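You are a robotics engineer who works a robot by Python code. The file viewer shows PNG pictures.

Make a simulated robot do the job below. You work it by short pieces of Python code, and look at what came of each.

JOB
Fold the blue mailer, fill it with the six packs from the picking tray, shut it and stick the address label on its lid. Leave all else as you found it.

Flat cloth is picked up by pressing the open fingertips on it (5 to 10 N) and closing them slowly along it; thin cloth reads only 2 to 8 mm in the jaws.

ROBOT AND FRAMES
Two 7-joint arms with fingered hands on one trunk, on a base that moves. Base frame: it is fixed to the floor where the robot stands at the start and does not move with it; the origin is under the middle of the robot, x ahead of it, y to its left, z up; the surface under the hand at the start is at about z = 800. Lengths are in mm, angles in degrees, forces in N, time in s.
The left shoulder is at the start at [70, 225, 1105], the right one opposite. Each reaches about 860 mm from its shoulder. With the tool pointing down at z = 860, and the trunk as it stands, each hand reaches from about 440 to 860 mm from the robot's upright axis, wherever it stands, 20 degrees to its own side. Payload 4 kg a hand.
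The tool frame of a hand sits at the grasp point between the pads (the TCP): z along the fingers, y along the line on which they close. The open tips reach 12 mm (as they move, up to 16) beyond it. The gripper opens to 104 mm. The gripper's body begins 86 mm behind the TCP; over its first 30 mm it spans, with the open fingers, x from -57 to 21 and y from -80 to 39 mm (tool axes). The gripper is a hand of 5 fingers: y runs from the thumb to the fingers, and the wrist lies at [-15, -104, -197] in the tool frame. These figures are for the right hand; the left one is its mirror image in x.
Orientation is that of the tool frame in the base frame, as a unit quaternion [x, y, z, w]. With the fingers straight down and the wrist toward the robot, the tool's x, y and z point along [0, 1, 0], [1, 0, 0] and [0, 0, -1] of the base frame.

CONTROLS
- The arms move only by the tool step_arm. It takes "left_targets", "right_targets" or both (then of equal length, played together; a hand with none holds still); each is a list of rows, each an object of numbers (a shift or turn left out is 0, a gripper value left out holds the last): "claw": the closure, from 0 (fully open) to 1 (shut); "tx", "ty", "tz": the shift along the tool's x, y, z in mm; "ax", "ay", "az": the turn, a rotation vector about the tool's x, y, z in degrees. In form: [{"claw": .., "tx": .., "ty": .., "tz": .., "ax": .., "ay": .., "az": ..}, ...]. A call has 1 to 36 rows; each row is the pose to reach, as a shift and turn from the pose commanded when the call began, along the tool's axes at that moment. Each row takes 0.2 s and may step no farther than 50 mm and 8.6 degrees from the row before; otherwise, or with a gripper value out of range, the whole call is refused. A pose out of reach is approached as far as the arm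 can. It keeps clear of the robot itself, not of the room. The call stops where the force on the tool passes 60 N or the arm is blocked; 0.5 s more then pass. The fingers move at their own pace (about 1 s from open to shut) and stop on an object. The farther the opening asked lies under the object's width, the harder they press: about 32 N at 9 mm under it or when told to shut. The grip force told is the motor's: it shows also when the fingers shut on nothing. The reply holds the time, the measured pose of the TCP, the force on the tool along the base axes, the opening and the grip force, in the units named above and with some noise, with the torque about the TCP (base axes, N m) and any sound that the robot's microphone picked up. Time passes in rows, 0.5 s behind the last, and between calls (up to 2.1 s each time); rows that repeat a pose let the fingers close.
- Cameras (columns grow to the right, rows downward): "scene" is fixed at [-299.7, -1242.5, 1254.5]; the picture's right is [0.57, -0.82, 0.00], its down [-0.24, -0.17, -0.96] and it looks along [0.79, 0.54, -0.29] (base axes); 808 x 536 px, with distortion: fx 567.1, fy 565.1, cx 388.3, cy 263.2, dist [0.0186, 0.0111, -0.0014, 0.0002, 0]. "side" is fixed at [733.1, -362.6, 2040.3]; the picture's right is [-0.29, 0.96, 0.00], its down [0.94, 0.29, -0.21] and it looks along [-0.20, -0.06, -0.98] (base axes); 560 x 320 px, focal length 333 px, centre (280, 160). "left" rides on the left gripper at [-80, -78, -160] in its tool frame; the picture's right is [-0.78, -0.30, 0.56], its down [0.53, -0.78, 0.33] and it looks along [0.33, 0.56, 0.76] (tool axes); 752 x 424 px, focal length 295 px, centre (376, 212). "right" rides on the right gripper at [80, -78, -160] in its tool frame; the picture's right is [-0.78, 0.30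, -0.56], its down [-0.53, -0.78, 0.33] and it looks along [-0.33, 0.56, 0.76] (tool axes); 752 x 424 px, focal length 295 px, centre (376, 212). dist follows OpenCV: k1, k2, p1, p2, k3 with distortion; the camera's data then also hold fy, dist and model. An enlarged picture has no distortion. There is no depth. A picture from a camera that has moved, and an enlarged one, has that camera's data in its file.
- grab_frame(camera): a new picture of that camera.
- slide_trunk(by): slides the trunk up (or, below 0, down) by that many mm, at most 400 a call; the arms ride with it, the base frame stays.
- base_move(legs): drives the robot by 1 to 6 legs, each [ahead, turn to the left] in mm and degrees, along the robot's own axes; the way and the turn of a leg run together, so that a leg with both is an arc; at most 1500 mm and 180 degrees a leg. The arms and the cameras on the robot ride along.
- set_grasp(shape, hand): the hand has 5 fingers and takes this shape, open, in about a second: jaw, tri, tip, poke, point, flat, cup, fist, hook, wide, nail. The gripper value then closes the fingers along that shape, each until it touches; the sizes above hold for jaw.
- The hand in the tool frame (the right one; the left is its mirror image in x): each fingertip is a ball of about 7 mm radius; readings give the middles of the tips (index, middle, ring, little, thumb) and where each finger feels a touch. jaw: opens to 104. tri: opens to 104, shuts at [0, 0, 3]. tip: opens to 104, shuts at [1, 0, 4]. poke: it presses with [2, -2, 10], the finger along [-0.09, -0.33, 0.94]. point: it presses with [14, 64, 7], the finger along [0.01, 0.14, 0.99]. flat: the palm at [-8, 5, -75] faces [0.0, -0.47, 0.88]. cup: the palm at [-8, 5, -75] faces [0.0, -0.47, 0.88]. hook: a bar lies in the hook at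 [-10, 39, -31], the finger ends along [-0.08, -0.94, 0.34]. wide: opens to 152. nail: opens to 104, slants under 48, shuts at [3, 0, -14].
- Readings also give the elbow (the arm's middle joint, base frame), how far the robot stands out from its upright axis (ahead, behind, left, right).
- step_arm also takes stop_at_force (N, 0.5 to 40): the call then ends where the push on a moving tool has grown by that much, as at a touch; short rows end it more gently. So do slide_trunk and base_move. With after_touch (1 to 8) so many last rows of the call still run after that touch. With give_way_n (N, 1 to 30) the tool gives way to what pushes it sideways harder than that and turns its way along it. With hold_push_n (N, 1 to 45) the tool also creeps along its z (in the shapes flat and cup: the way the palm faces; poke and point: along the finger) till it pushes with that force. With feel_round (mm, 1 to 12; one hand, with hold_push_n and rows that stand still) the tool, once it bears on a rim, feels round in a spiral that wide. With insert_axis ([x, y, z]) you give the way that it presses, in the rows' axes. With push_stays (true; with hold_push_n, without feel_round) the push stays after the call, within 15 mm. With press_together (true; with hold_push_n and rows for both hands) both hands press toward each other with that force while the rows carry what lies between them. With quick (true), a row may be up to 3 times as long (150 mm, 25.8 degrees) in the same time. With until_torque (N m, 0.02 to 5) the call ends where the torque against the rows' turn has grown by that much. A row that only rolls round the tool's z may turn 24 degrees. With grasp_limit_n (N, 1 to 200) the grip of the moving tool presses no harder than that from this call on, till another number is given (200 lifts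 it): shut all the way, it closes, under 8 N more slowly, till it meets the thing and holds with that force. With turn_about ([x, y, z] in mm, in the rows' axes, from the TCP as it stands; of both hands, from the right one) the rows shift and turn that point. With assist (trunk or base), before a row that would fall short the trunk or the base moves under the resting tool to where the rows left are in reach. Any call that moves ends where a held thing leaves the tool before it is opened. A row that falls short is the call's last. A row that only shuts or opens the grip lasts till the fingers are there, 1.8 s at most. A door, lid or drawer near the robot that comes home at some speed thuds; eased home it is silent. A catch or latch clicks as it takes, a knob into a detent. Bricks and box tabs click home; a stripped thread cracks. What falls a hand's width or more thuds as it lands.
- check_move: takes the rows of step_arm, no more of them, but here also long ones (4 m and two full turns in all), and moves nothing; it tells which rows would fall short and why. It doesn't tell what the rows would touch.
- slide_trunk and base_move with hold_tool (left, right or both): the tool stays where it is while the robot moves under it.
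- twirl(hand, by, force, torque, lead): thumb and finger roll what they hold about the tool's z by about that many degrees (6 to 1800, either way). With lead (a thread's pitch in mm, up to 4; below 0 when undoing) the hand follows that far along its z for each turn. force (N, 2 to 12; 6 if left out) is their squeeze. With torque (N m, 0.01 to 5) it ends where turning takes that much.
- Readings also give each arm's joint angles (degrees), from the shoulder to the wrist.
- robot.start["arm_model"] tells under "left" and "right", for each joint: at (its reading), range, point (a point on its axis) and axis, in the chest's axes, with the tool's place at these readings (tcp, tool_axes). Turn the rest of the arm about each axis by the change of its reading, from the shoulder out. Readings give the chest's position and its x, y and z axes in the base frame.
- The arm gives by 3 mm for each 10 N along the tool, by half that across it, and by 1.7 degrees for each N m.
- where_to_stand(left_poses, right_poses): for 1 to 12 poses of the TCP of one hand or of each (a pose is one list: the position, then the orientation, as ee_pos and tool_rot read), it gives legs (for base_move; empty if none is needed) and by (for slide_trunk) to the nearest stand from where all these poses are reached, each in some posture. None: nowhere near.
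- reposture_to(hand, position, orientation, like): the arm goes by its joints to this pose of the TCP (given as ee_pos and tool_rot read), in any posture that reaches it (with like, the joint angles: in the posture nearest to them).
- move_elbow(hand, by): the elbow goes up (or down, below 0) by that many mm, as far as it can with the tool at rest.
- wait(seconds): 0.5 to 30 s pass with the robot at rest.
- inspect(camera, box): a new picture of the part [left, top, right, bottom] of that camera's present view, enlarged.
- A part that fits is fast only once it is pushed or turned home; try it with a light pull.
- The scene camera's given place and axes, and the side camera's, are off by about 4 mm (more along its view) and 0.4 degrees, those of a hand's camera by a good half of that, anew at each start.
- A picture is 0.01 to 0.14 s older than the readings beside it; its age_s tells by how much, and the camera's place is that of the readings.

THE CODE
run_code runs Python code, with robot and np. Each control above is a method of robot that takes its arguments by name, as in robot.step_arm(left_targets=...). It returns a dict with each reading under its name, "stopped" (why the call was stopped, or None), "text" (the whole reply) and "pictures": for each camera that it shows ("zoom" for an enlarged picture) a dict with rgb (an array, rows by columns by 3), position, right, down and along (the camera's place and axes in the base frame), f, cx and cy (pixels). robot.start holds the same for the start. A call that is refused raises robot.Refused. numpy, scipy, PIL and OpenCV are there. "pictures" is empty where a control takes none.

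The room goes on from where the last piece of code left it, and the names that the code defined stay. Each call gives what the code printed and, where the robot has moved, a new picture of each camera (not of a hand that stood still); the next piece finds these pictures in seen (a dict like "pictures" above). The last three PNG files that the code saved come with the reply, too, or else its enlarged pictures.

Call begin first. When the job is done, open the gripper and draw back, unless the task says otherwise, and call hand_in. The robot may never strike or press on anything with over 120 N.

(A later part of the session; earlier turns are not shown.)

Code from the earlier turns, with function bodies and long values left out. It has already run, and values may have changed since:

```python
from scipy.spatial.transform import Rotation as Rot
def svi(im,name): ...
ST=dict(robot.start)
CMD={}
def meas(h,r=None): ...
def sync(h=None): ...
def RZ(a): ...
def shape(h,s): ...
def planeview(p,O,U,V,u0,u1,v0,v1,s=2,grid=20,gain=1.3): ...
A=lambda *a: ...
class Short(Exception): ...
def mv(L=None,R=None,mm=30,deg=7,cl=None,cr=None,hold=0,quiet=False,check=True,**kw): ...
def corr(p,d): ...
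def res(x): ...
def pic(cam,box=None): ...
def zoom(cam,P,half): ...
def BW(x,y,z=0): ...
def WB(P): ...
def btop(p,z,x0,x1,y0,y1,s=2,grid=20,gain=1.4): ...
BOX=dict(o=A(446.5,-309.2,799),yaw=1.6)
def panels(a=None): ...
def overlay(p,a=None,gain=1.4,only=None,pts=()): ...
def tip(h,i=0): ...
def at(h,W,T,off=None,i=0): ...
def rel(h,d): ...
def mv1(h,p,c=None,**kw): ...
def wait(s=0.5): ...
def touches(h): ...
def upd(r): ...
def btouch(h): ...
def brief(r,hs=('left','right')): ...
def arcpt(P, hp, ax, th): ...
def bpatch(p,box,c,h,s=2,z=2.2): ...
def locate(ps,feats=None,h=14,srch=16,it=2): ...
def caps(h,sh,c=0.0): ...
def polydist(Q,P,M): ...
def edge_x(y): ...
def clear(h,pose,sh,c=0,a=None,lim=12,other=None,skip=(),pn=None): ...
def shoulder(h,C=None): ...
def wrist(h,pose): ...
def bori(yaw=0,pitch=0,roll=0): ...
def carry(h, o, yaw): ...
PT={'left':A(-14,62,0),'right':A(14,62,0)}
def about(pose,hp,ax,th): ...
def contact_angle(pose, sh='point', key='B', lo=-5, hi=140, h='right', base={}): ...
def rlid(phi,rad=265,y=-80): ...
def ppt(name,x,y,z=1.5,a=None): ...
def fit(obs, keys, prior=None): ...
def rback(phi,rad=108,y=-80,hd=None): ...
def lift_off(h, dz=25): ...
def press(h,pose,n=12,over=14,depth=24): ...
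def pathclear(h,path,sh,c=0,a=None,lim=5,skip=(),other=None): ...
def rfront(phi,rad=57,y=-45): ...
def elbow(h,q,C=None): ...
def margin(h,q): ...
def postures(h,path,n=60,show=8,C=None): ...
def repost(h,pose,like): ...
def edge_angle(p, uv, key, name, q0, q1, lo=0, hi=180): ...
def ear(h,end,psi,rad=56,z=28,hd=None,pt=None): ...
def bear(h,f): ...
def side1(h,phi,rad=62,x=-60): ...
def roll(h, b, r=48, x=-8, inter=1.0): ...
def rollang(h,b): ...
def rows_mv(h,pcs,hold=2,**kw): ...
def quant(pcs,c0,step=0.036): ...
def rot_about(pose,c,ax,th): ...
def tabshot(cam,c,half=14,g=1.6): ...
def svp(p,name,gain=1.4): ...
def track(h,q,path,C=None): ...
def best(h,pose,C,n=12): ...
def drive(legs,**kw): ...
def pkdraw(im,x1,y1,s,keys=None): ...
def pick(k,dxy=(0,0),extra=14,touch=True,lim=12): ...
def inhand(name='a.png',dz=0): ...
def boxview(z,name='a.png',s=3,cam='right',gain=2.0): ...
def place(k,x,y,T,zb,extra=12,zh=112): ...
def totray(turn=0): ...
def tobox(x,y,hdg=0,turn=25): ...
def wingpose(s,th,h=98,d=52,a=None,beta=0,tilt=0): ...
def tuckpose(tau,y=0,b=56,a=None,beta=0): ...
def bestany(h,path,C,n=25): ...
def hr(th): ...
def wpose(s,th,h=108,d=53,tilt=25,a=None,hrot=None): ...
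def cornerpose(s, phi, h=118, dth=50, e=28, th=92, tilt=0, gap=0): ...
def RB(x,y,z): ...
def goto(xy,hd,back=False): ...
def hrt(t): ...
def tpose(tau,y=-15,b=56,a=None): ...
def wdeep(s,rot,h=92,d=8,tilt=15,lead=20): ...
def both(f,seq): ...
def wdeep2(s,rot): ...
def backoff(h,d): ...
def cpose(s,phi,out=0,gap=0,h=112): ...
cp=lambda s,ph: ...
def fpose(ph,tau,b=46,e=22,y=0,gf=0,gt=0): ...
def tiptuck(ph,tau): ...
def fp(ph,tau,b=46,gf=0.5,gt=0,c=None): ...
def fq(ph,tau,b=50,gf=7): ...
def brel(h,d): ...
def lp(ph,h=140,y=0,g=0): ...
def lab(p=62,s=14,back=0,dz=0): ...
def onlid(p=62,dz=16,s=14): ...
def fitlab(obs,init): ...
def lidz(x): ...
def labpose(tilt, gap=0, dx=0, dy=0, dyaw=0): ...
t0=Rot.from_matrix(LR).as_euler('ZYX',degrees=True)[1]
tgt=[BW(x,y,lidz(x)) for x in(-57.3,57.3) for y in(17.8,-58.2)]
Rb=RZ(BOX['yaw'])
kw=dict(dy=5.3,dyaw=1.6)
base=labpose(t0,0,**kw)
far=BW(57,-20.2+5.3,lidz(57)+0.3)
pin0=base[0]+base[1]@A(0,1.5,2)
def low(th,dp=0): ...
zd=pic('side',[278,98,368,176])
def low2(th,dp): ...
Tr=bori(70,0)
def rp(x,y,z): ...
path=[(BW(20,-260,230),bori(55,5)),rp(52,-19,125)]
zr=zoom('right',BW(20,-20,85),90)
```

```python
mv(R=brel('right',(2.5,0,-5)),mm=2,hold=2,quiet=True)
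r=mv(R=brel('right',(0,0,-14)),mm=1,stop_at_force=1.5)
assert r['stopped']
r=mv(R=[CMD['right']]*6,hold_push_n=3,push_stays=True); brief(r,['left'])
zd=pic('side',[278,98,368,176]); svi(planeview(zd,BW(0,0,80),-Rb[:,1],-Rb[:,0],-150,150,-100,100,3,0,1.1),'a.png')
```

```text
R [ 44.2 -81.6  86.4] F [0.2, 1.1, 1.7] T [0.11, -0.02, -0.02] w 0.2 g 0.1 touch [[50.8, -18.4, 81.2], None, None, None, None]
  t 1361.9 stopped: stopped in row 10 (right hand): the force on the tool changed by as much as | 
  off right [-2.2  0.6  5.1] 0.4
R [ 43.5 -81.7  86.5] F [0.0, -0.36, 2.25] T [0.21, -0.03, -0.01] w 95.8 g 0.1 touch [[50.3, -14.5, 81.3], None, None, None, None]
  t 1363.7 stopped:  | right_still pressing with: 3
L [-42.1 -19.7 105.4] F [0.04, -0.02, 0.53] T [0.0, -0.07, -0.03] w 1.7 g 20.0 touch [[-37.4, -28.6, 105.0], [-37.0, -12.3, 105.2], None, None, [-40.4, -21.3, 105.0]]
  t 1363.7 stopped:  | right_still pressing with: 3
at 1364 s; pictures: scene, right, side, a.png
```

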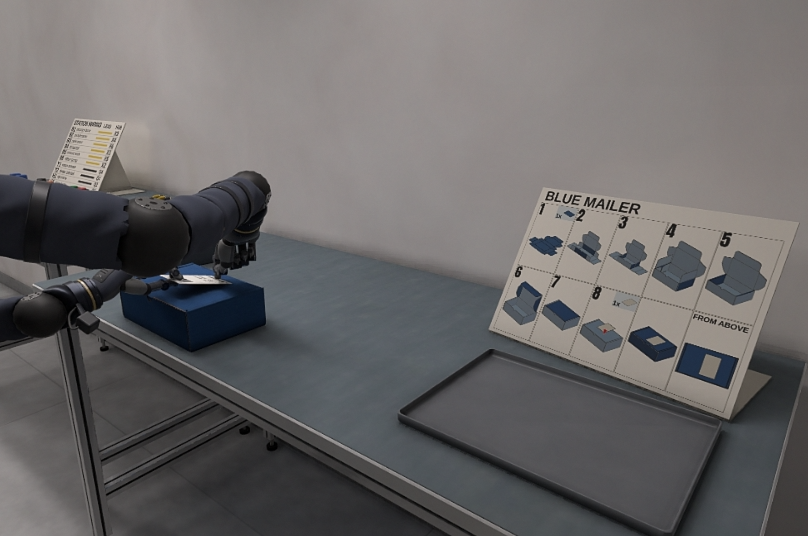

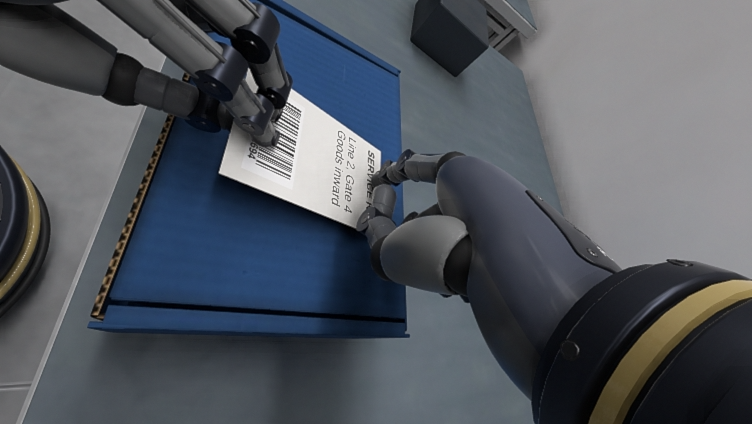

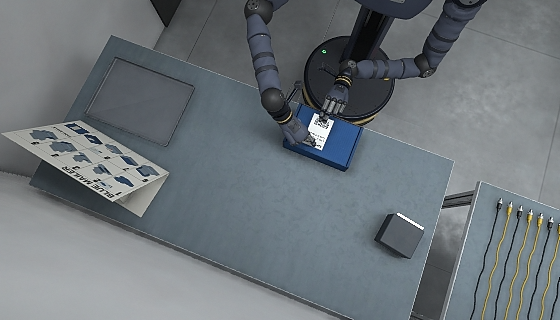

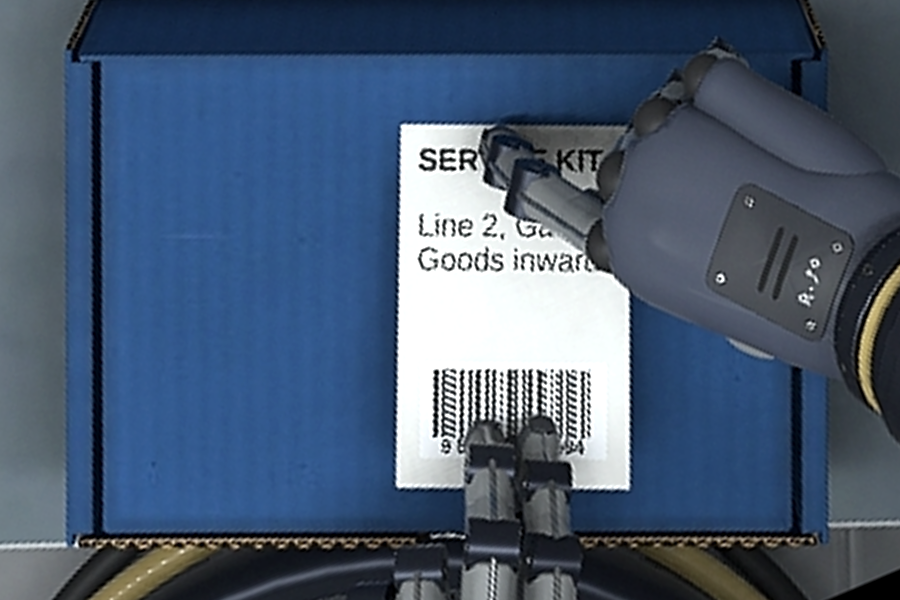

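```python
r=upd(robot.step_arm(left_targets=[dict(claw=c) for c in (0.92,0.9,0.9,0.9)])); brief(r)
r=mv(L=brel('left',(-14,0,0)),mm=1.5,hold=2,stop_at_force=3); brief(r,['right'])
svp(pic('scene',[130,235,280,335]),'b.png',1.4)
r=mv(L=brel('left',(-16,0,0)),mm=1.2,hold=2,stop_at_force=3); brief(r,['right'])
svp(pic('scene',[130,235,280,335]),'c.png',1.4)
zd=pic('side',[278,98,368,176]); svi(planeview(zd,BW(0,0,80),-Rb[:,1],-Rb[:,0],-150,150,-100,100,3,0,1.1),'a.png')
```

```text
L [-42.1 -19.8 105.3] F [-0.15, -0.08, -0.1] T [0.02, 0.0, -0.01] w 8.0 g 0.0 touch None
R [ 43.5 -81.7  86.5] F [0.42, -0.09, 2.66] T [0.22, -0.04, -0.04] w 0.0 g 0.0 touch [[49.7, -14.7, 82.1], None, None, None, None]
  t 1365.1 stopped:  | right_still pressing with: 3
L [-57.9 -20.7 104.6] F [-0.12, -0.15, 0.03] T [-0.03, 0.05, -0.01] w 8.0 g 0.1 touch None
  t 1368.0 stopped:  | right_still pressing with: 3
R [ 43.5 -81.7  86.4] F [0.39, 0.02, 2.7] T [0.14, -0.04, -0.04] w 96.1 g 0.2 touch [[50.2, -16.3, 81.8], None, None, None, None]
  t 1368.0 stopped:  | right_still pressing with: 3
L [-73.8 -20.  104.2] F [0.27, 0.02, 0.3] T [0.01, 0.02, 0.01] w 10.2 g 0.1 touch None
  t 1371.4 stopped:  | right_still pressing with: 3
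R [ 43.3 -81.5  84.4] F [-0.31, -0.86, 2.75] T [0.16, -0.03, 0.03] w 0.0 g 0.1 touch [[52.0, -17.3, 79.4], None, None, None, None]
  t 1371.4 stopped:  | right_still pressing with: 3
at 1372 s; pictures: scene, right, left, side, b.png, c.png, a.png
```

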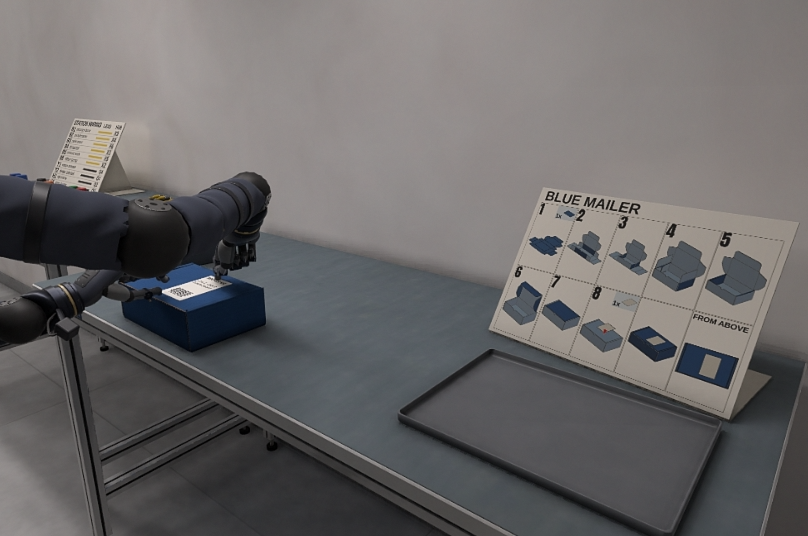

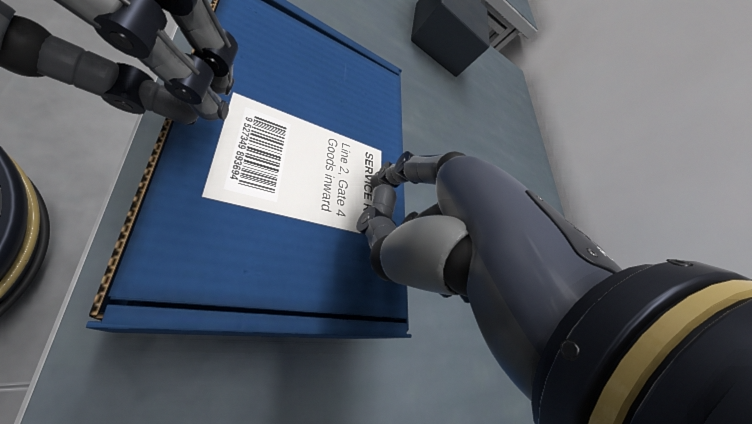

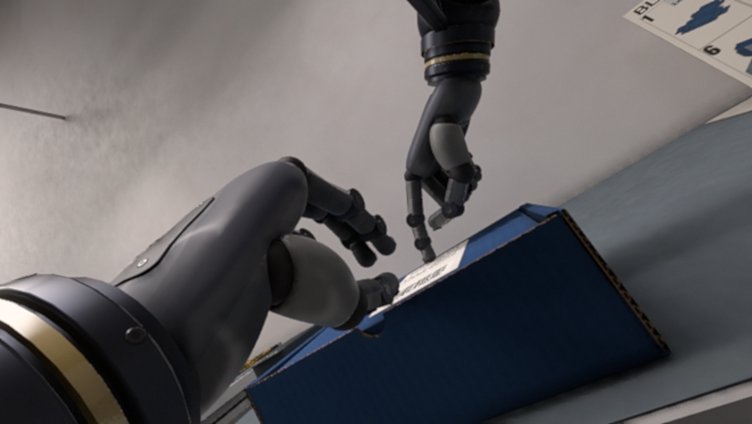

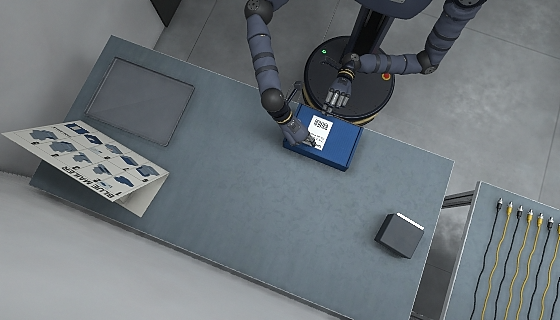

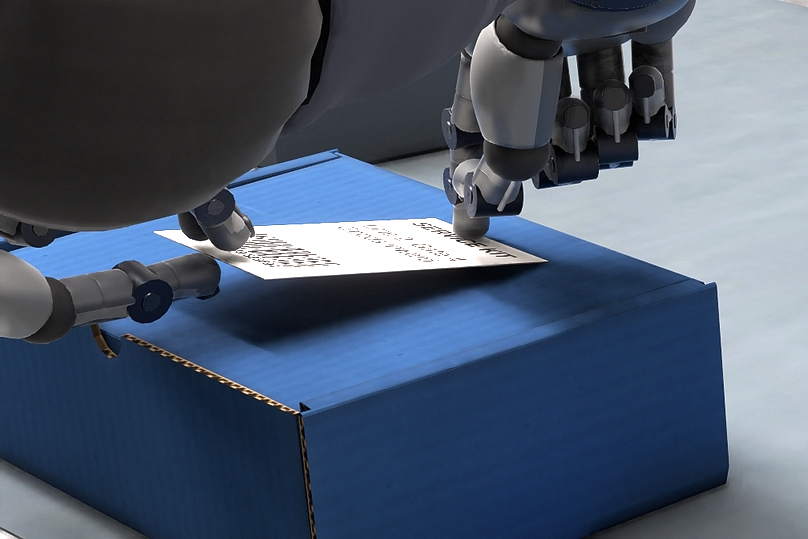

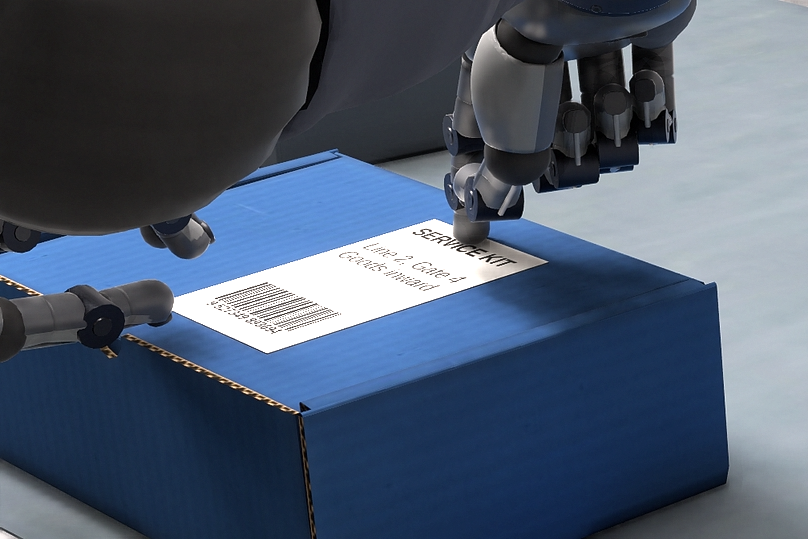

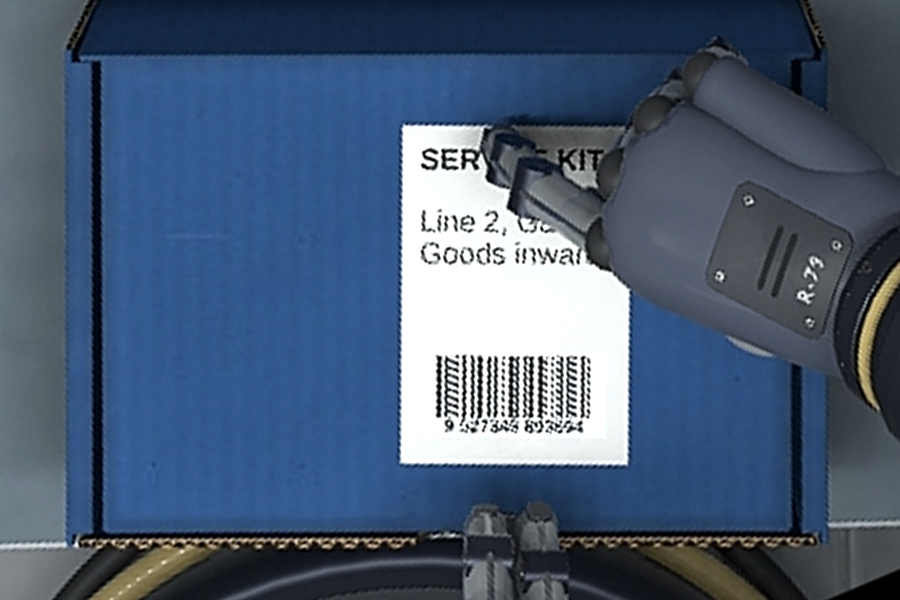

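```python
mv(L=[brel('left',(-15,0,15)),brel('left',(-20,60,70)),(BW(-90,300,220),bori(-35,25))],mm=18,deg=5,quiet=True)
def up(dz=16,step=1.6):
    n=int(dz/step); T=meas('right')[1]; v=T.T@A(0,0,1)
    rows=[dict(tx=float(v[0]*step*i),ty=float(v[1]*step*i),tz=float(v[2]*step*i)) for i in range(1,n+1)]
    r=upd(robot.step_arm(right_targets=rows+[rows[-1]])); sync('right'); return r
def push(n=8,rows=9):
    r=upd(robot.step_arm(right_targets=[dict(tz=0.0)]*rows,hold_push_n=n)); brief(r,['right']); return r
def dab(x,y,n=8):
    mv(R=rp(x,y,lidz(x)+7),mm=10,hold=1,quiet=True)
    r=mv(R=brel('right',(0,0,-14)),mm=1.2,stop_at_force=2,quiet=True)
    assert r['stopped']
    push(n); r=up()
    if np.linalg.norm(r['right_wrist_force'])>2.5: raise Short('still pressing')
push(8); r=up(); brief(r,['right'])
dab(0,-22)
zd=pic('side',[278,98,368,176]); svi(planeview(zd,BW(0,0,80),-Rb[:,1],-Rb[:,0],-150,150,-100,100,3,0,1.1),'a.png')
```

```text
Traceback (most recent call last):
  File "code197", line 1, in <module>
    mv(L=[brel('left',(-15,0,15)),brel('left',(-20,60,70)),(BW(-90,300,220),bori(-35,25))],mm=18,deg=5,quiet=True)
    ~~^^^^^^^^^^^^^^^^^^^^^^^^^^^^^^^^^^^^^^^^^^^^^^^^^^^^^^^^^^^^^^^^^^^^^^^^^^^^^^^^^^^^^^^^^^^^^^^^^^^^^^^^^^^^
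Short: not moved (row offset 0): left hand would fall short: row 18, 19, 20, 21, 22 (row 18: joint 3, 5 at its end (1 is at the shoulder); short by 18.0 mm and 4.0 degrees; another posture of the arm reaches the last pose; with assist the robot looks for a place from which the rows are in reach)
left fingertips at the last pose, as now bent (base frame): [[305.0, -18.0, 1024.0], [315.0, -6.0, 1024.0], [294.0, 34.0, 1070.0], [299.0, 46.0, 1076.0], [292.0, 3.0, 1015.0]]
at 1372 s; pictures: scene, side
```

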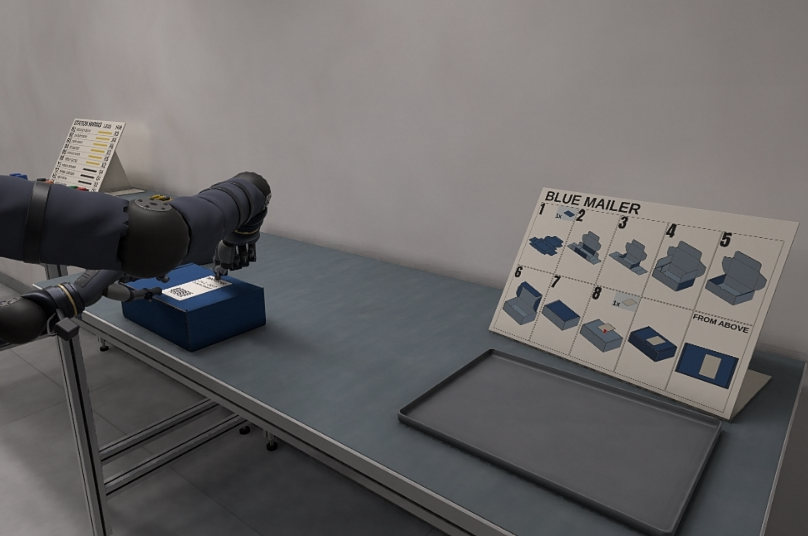

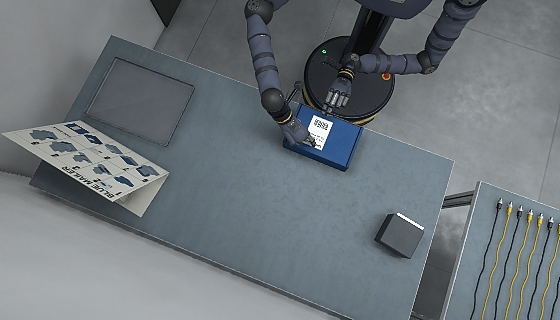

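```python
T=CMD['left'][1]
mv(L=[brel('left',(-15,0,15)),brel('left',(-15,60,70)),(BW(-50,320,200),RZ(-8)@T)],mm=14,deg=4)
def up(dz=16,step=1.6):
    n=int(dz/step); T=meas('right')[1]; v=T.T@A(0,0,1)
    rows=[dict(tx=float(v[0]*step*i),ty=float(v[1]*step*i),tz=float(v[2]*step*i)) for i in range(1,n+1)]
    r=upd(robot.step_arm(right_targets=rows+[rows[-1]])); sync('right'); return r
def push(n=8,rows=9):
    r=upd(robot.step_arm(right_targets=[dict(tz=0.0)]*rows,hold_push_n=n)); brief(r,['right']); return r
def dab(x,y,n=8):
    mv(R=rp(x,y,lidz(x)+7),mm=10,hold=1,quiet=True)
    r=mv(R=brel('right',(0,0,-14)),mm=1.2,stop_at_force=2,quiet=True)
    assert r['stopped']
    push(n); r=up()
    if np.linalg.norm(r['right_wrist_force'])>2.5: raise Short('still pressing')
push(8); r=up(); brief(r,['right'])
dab(0,-22)
zd=pic('side',[278,98,368,176]); svi(planeview(zd,BW(0,0,80),-Rb[:,1],-Rb[:,0],-150,150,-100,100,3,0,1.1),'a.png')
```

```text
L [-49.6 317.6 203.5] F [-0.4, -0.1, 0.8] T [-0.02, -0.01, 0.02] w 10.2 g 0.0 touch None
  t 1377.8 stopped:  | right_still pressing with: 3
  off left [ 0.1 -2.5  3.5] 0.4
R [ 44.2 -81.5  82.2] F [-1.16, -2.03, 6.38] T [0.52, -0.12, 0.01] w 0.0 g 0.0 touch [[53.9, -14.7, 78.6], None, None, None, None]
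R [ 44.3 -79.9  94. ] F [0.6, -0.2, -0.2] T [0.02, 0.0, -0.03] w 96.1 g 0.1 touch None
R [ -6.7 -86.5  80.7] F [-0.35, -1.3, 6.42] T [0.52, -0.13, 0.0] w 0.1 g 0.2 touch [[2.9, -20.4, 77.1], None, None, None, None]
at 1391 s; pictures: scene, right, left, side, a.png
```

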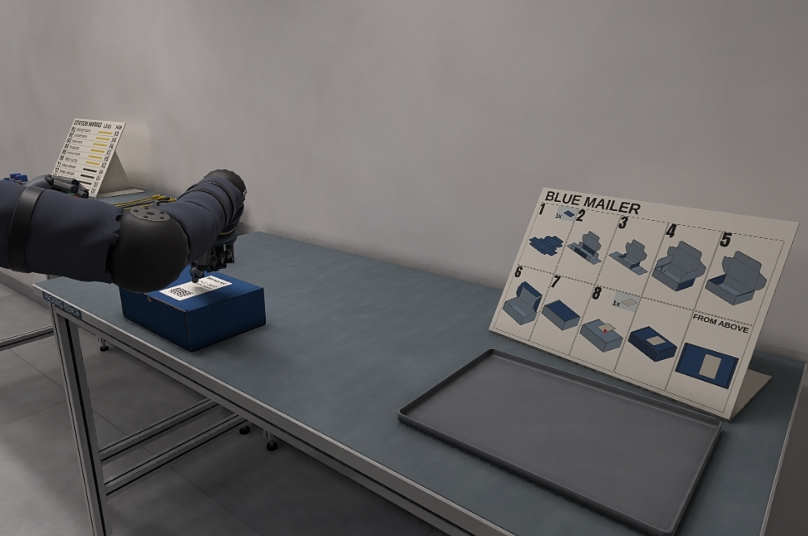

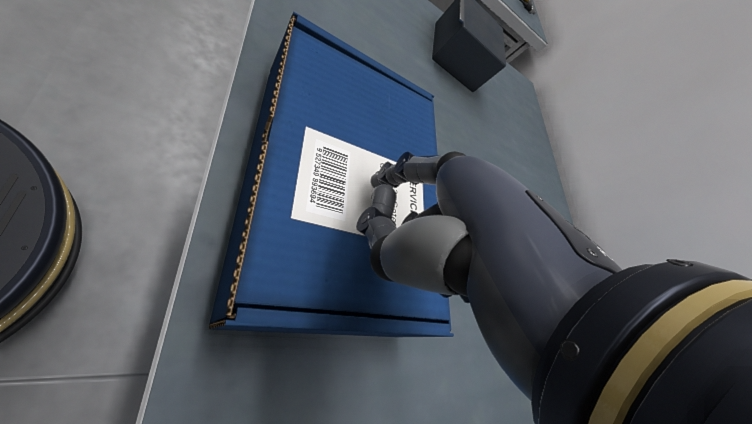

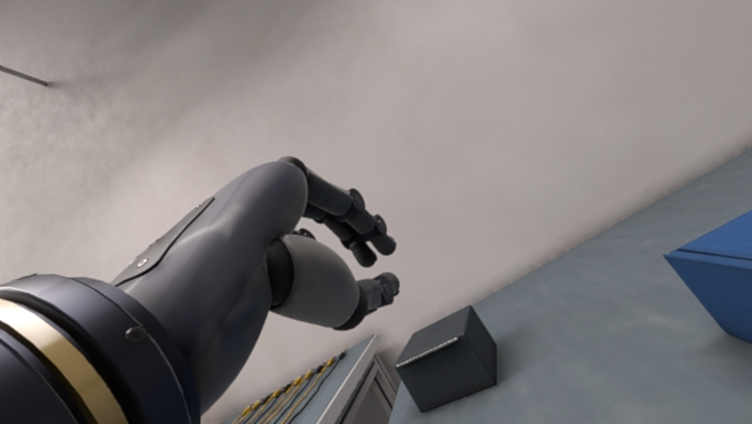

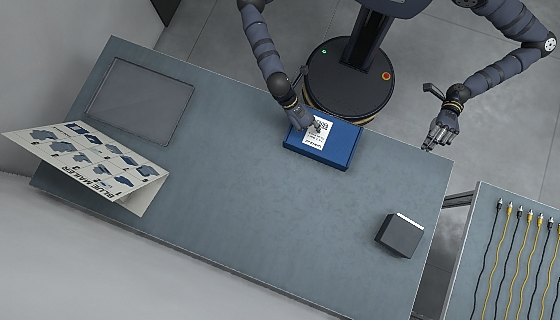

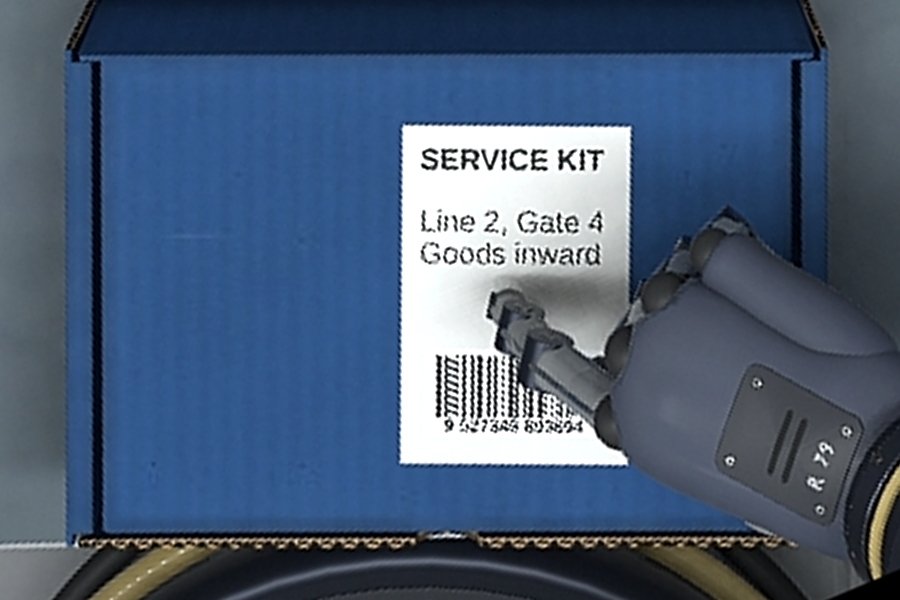

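```python
for x,y in ((-42,-24),(-42,2),(0,2),(42,2),(42,-50),(0,-50),(-42,-50)):
    dab(x,y,10)
zd=pic('side',[278,98,368,176]); svi(planeview(zd,BW(0,0,80),-Rb[:,1],-Rb[:,0],-150,150,-100,100,3,0,1.1),'a.png')
```

```text
R [-49.8 -86.   79.7] F [-1.42, -2.15, 7.75] T [0.64, -0.22, -0.03] w 0.0 g 0.0 touch [[-38.9, -20.2, 75.9], None, None, None, None]
R [-49.  -59.9  79.9] F [-1.5, -2.0, 8.17] T [0.68, -0.24, 0.11] w 95.9 g 0.2 touch [[-38.0, 7.1, 76.4], None, None, None, None]
R [-10.  -60.   79.7] F [-1.32, -2.38, 7.68] T [0.57, -0.11, 0.06] w 96.0 g 0.1 touch [[1.5, 6.8, 75.9], None, None, None, None]
R [ 32.6 -59.2  81.7] F [-0.49, -1.41, 7.42] T [0.63, -0.14, 0.03] w 0.3 g 0.0 touch [[41.3, 7.3, 78.3], None, None, None, None]
R [  33.1 -113.2   81.5] F [-1.05, -2.32, 7.63] T [0.59, -0.18, 0.06] w 0.1 g 0.0 touch [[43.7, -47.0, 78.9], None, None, None, None]
R [  -7.6 -111.6   81. ] F [-0.99, -2.18, 7.8] T [0.6, -0.18, 0.05] w 0.0 g 0.2 touch [[3.3, -43.4, 77.7], None, None, None, None]
R [ -50.  -113.9   80.1] F [-0.48, -2.76, 7.58] T [0.58, -0.14, -0.01] w 0.0 g 0.0 touch [[-40.3, -46.8, 76.9], None, None, None, None]
at 1450 s; pictures: scene, right, side, a.png
```

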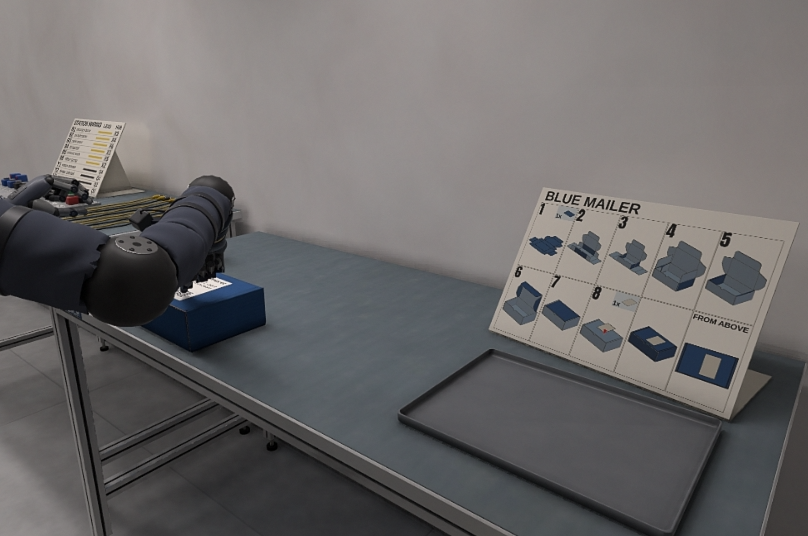

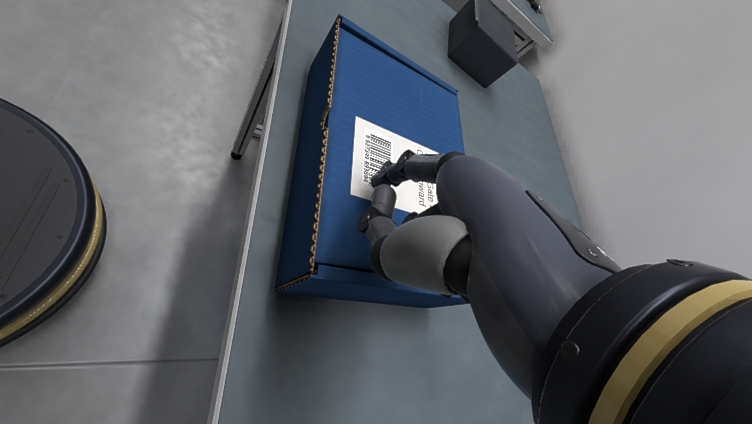

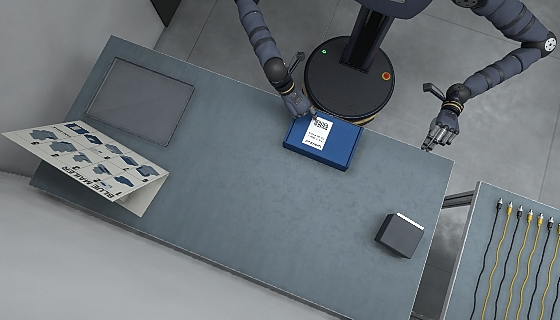

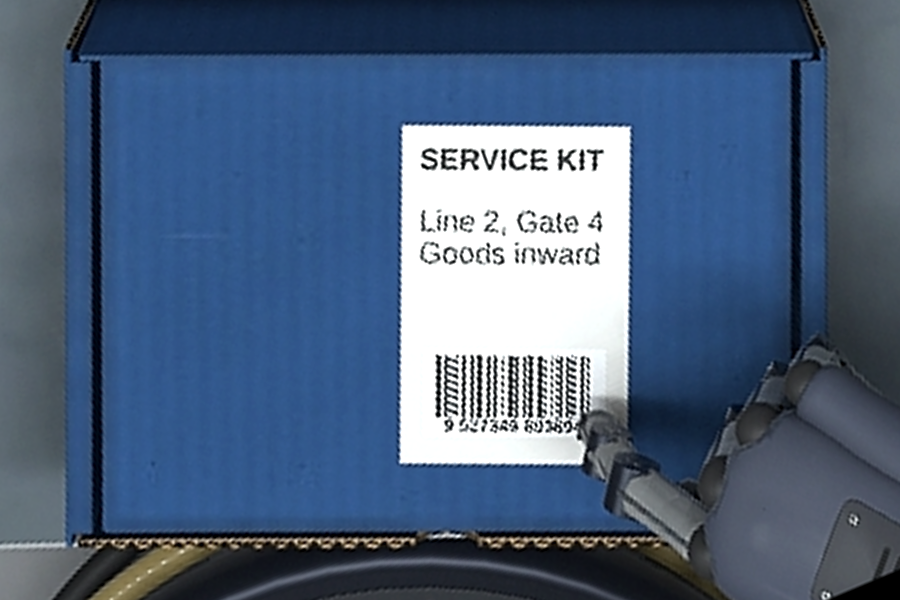

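```python
def rub(y,x0,x1,n=6):
    mv(R=rp(x0,y,lidz(x0)+7),mm=10,hold=1,quiet=True)
    r=mv(R=brel('right',(0,0,-14)),mm=1.2,stop_at_force=2,quiet=True); assert r['stopped']
    T=meas('right')[1]; d=T.T@(Rb@A(x1-x0,0,lidz(x1)-lidz(x0)))
    rows=[dict(tz=0.0)]*5+[dict(tx=float(d[0]*i/18),ty=float(d[1]*i/18),tz=float(d[2]*i/18)) for i in range(1,19)]
    r=upd(robot.step_arm(right_targets=rows+[rows[-1]],hold_push_n=n)); brief(r,['right']); up()
rub(-50,-46,46); rub(-25,46,-46); rub(0,-46,46)
mv(R=[brel('right',(0,0,50)),(BW(-60,-300,220),bori(50,10))],mm=20,deg=5,hold=1)
zd=pic('side',[278,98,368,176]); svi(planeview(zd,BW(0,0,80),-Rb[:,1],-Rb[:,0],-150,150,-100,100,3,0,1.1),'a.png')
svp(zoom('right',BW(0,-30,70),150),'b.png',1.4)
```

```text
R [  35.7 -111.2   84.1] F [-2.3, 0.8, 6.0] T [0.34, -0.1, 0.16] w 0.0 g 0.1 touch [[45.8, -45.5, 80.2], None, None, None, None]
R [-52.7 -87.1  81.2] F [2.1, -0.3, 6.1] T [0.39, -0.13, -0.17] w 96.0 g 0.1 touch [[-39.6, -21.3, 78.3], None, None, None, None]
R [ 36.8 -62.2  82.4] F [-2.7, 0.2, 5.3] T [0.41, -0.08, 0.17] w 0.2 g 0.2 touch [[46.4, 4.7, 78.5], None, None, None, None]
R [ -58.6 -302.   222.3] F [0.0, 0.5, -1.1] T [0.02, 0.02, 0.01] w 95.9 g 0.0 touch None
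  off right [ 1.1 -2.1  2.3] 0.3
at 1486 s; pictures: scene, right, side, a.png, b.png
```

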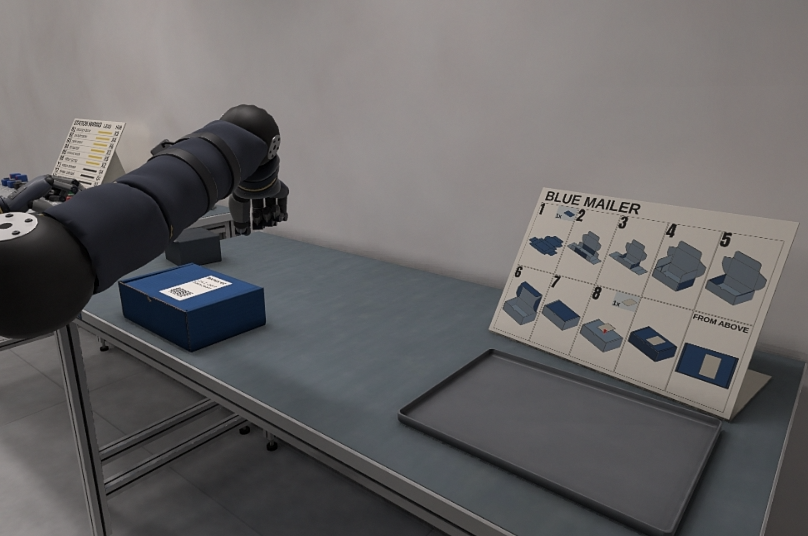

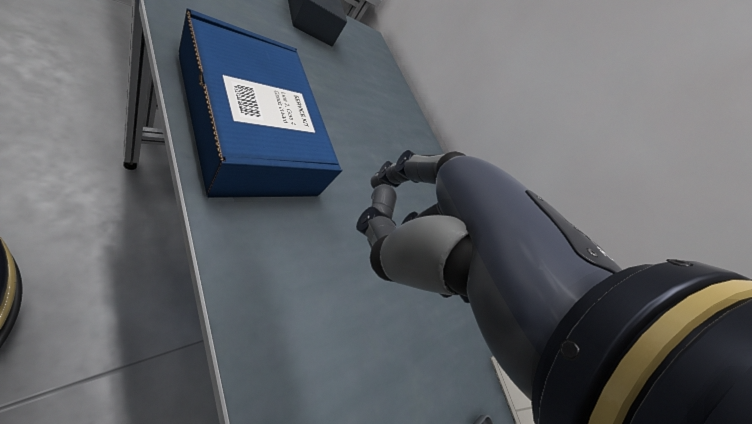

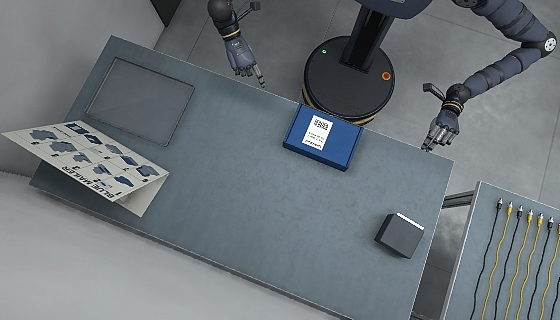

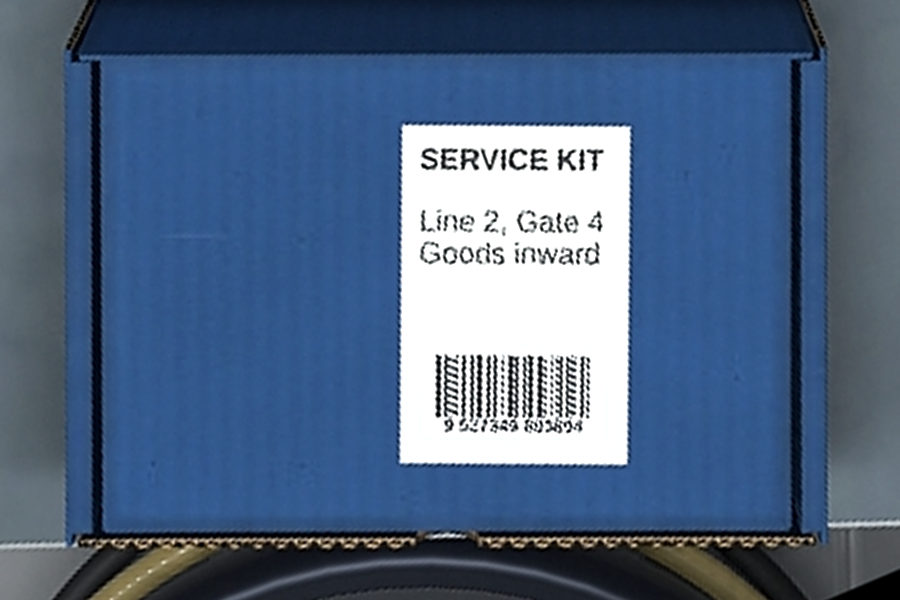

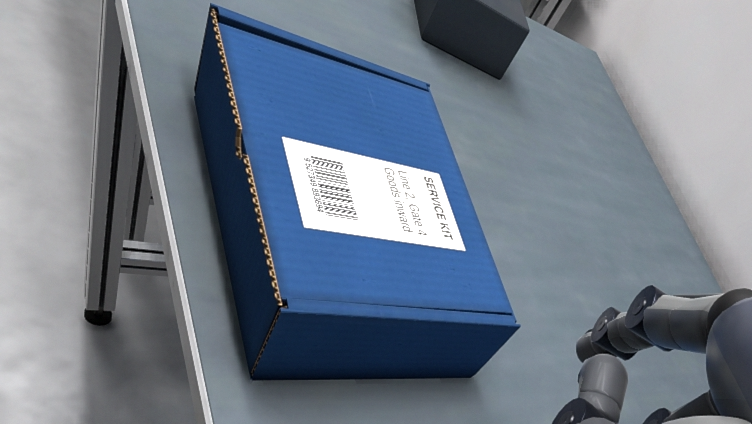

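```python
shape('right','jaw'); shape('left','jaw')
upd(robot.step_arm(left_targets=[dict(claw=0.0)]*4,right_targets=[dict(claw=0.0)]*4,grasp_limit_n=200))
upd(robot.slide_trunk(by=60)); sync('left'); sync('right')
drive([[-160,0]])
wait(25)
print(ST['left_ee_pos'],ST['right_ee_pos'],ST['left_gripper_width'],ST['right_gripper_width'],ST.get('heard'))
a0=np.array(robot.start['pictures']['side']['rgb']); a1=np.array(pic('side')['rgb'])
svi(np.vstack([a0,a1,np.clip(np.abs(a0.astype(int)-a1)*3,0,255).astype(np.uint8)]),'a.png')
s0=np.array(robot.start['pictures']['scene']['rgb']); s1=np.array(pic('scene')['rgb'])
svi(np.clip(np.abs(s0.astype(int)-s1)*3,0,255).astype(np.uint8),'b.png')
svp(pic('scene',[100,225,290,352]),'c.png',1.5)
```

```text
[-386.0, -212.7, -7.0] None None
[184.5, 31.2, 1064.1] [111.8, -586.3, 1081.7] 96.1 102.2 click, click
at 1518 s; pictures: scene, right, left, side, a.png, b.png, c.png
```

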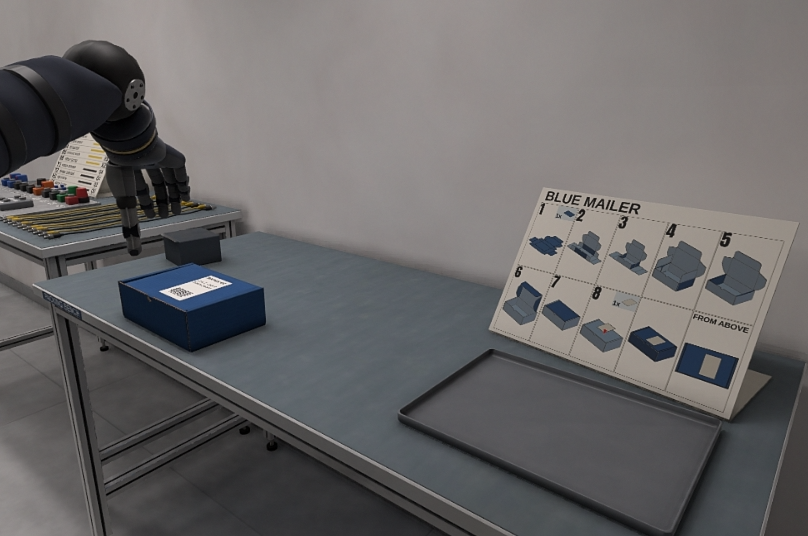

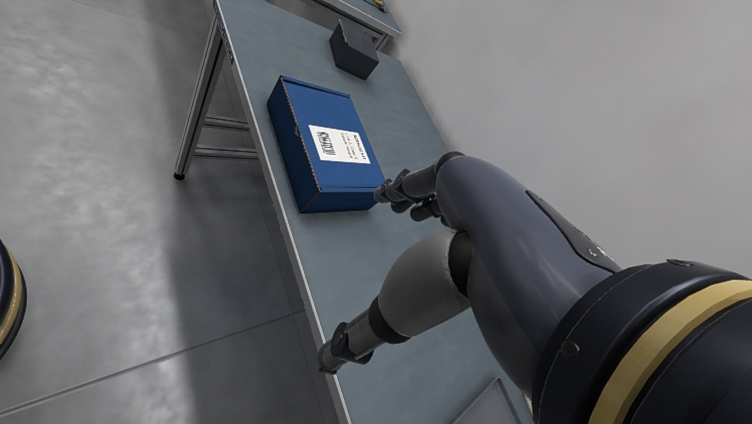

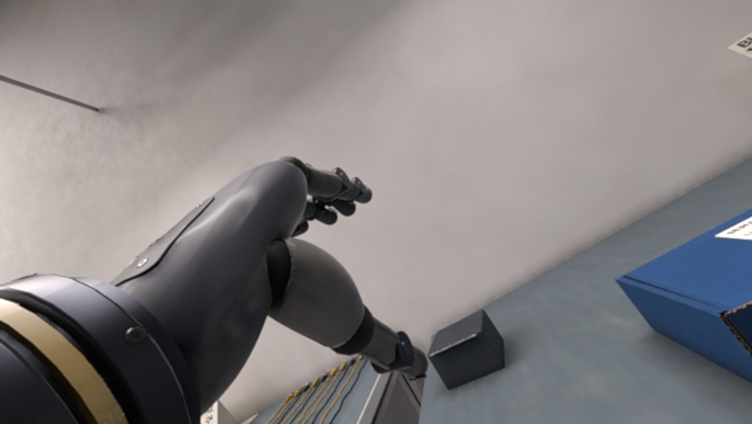

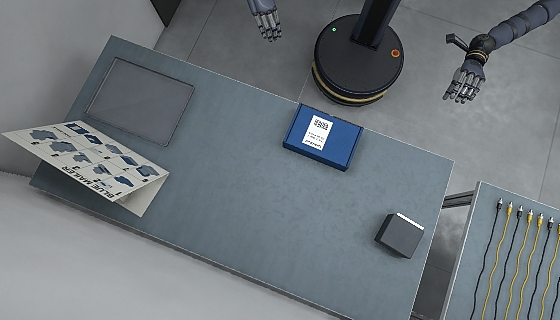

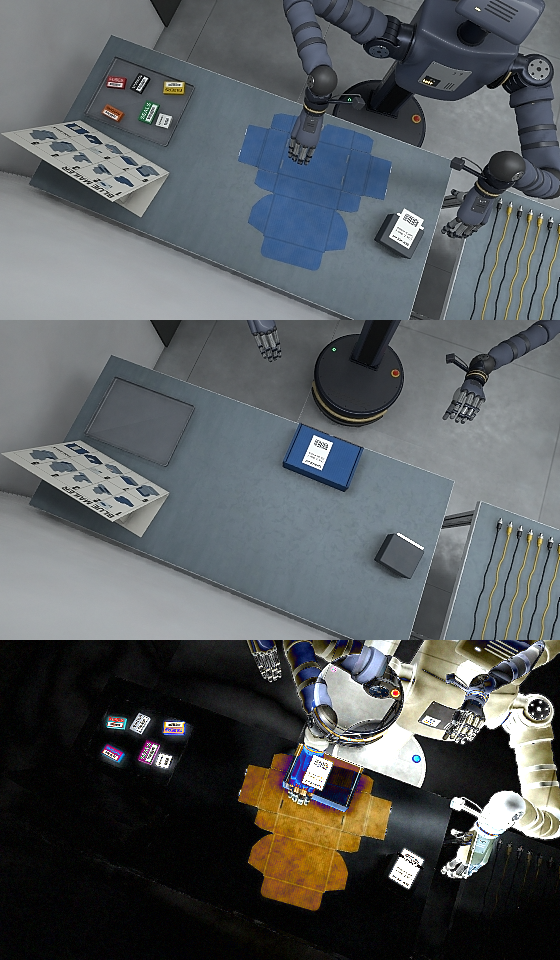

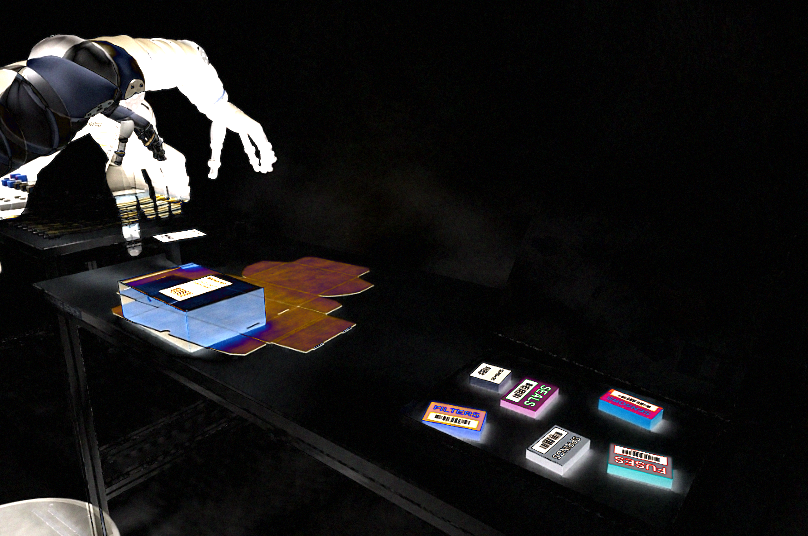

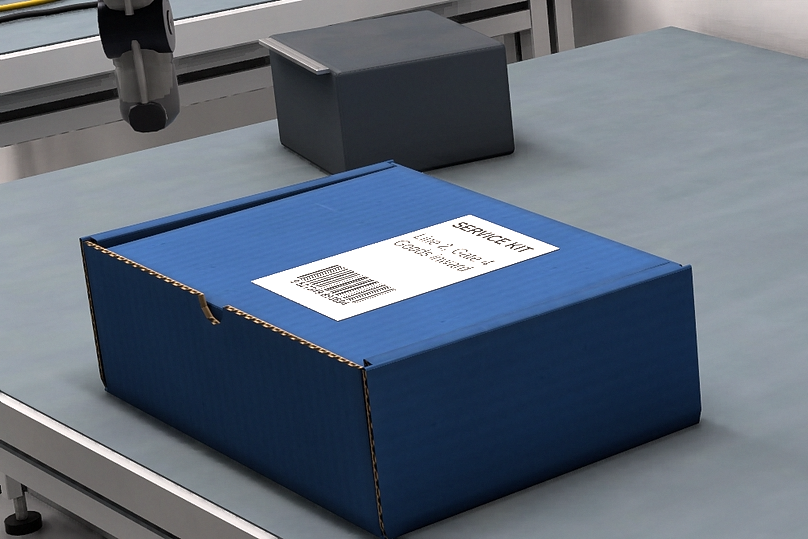

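Request:
hand_in()

```text
Handed in.
```

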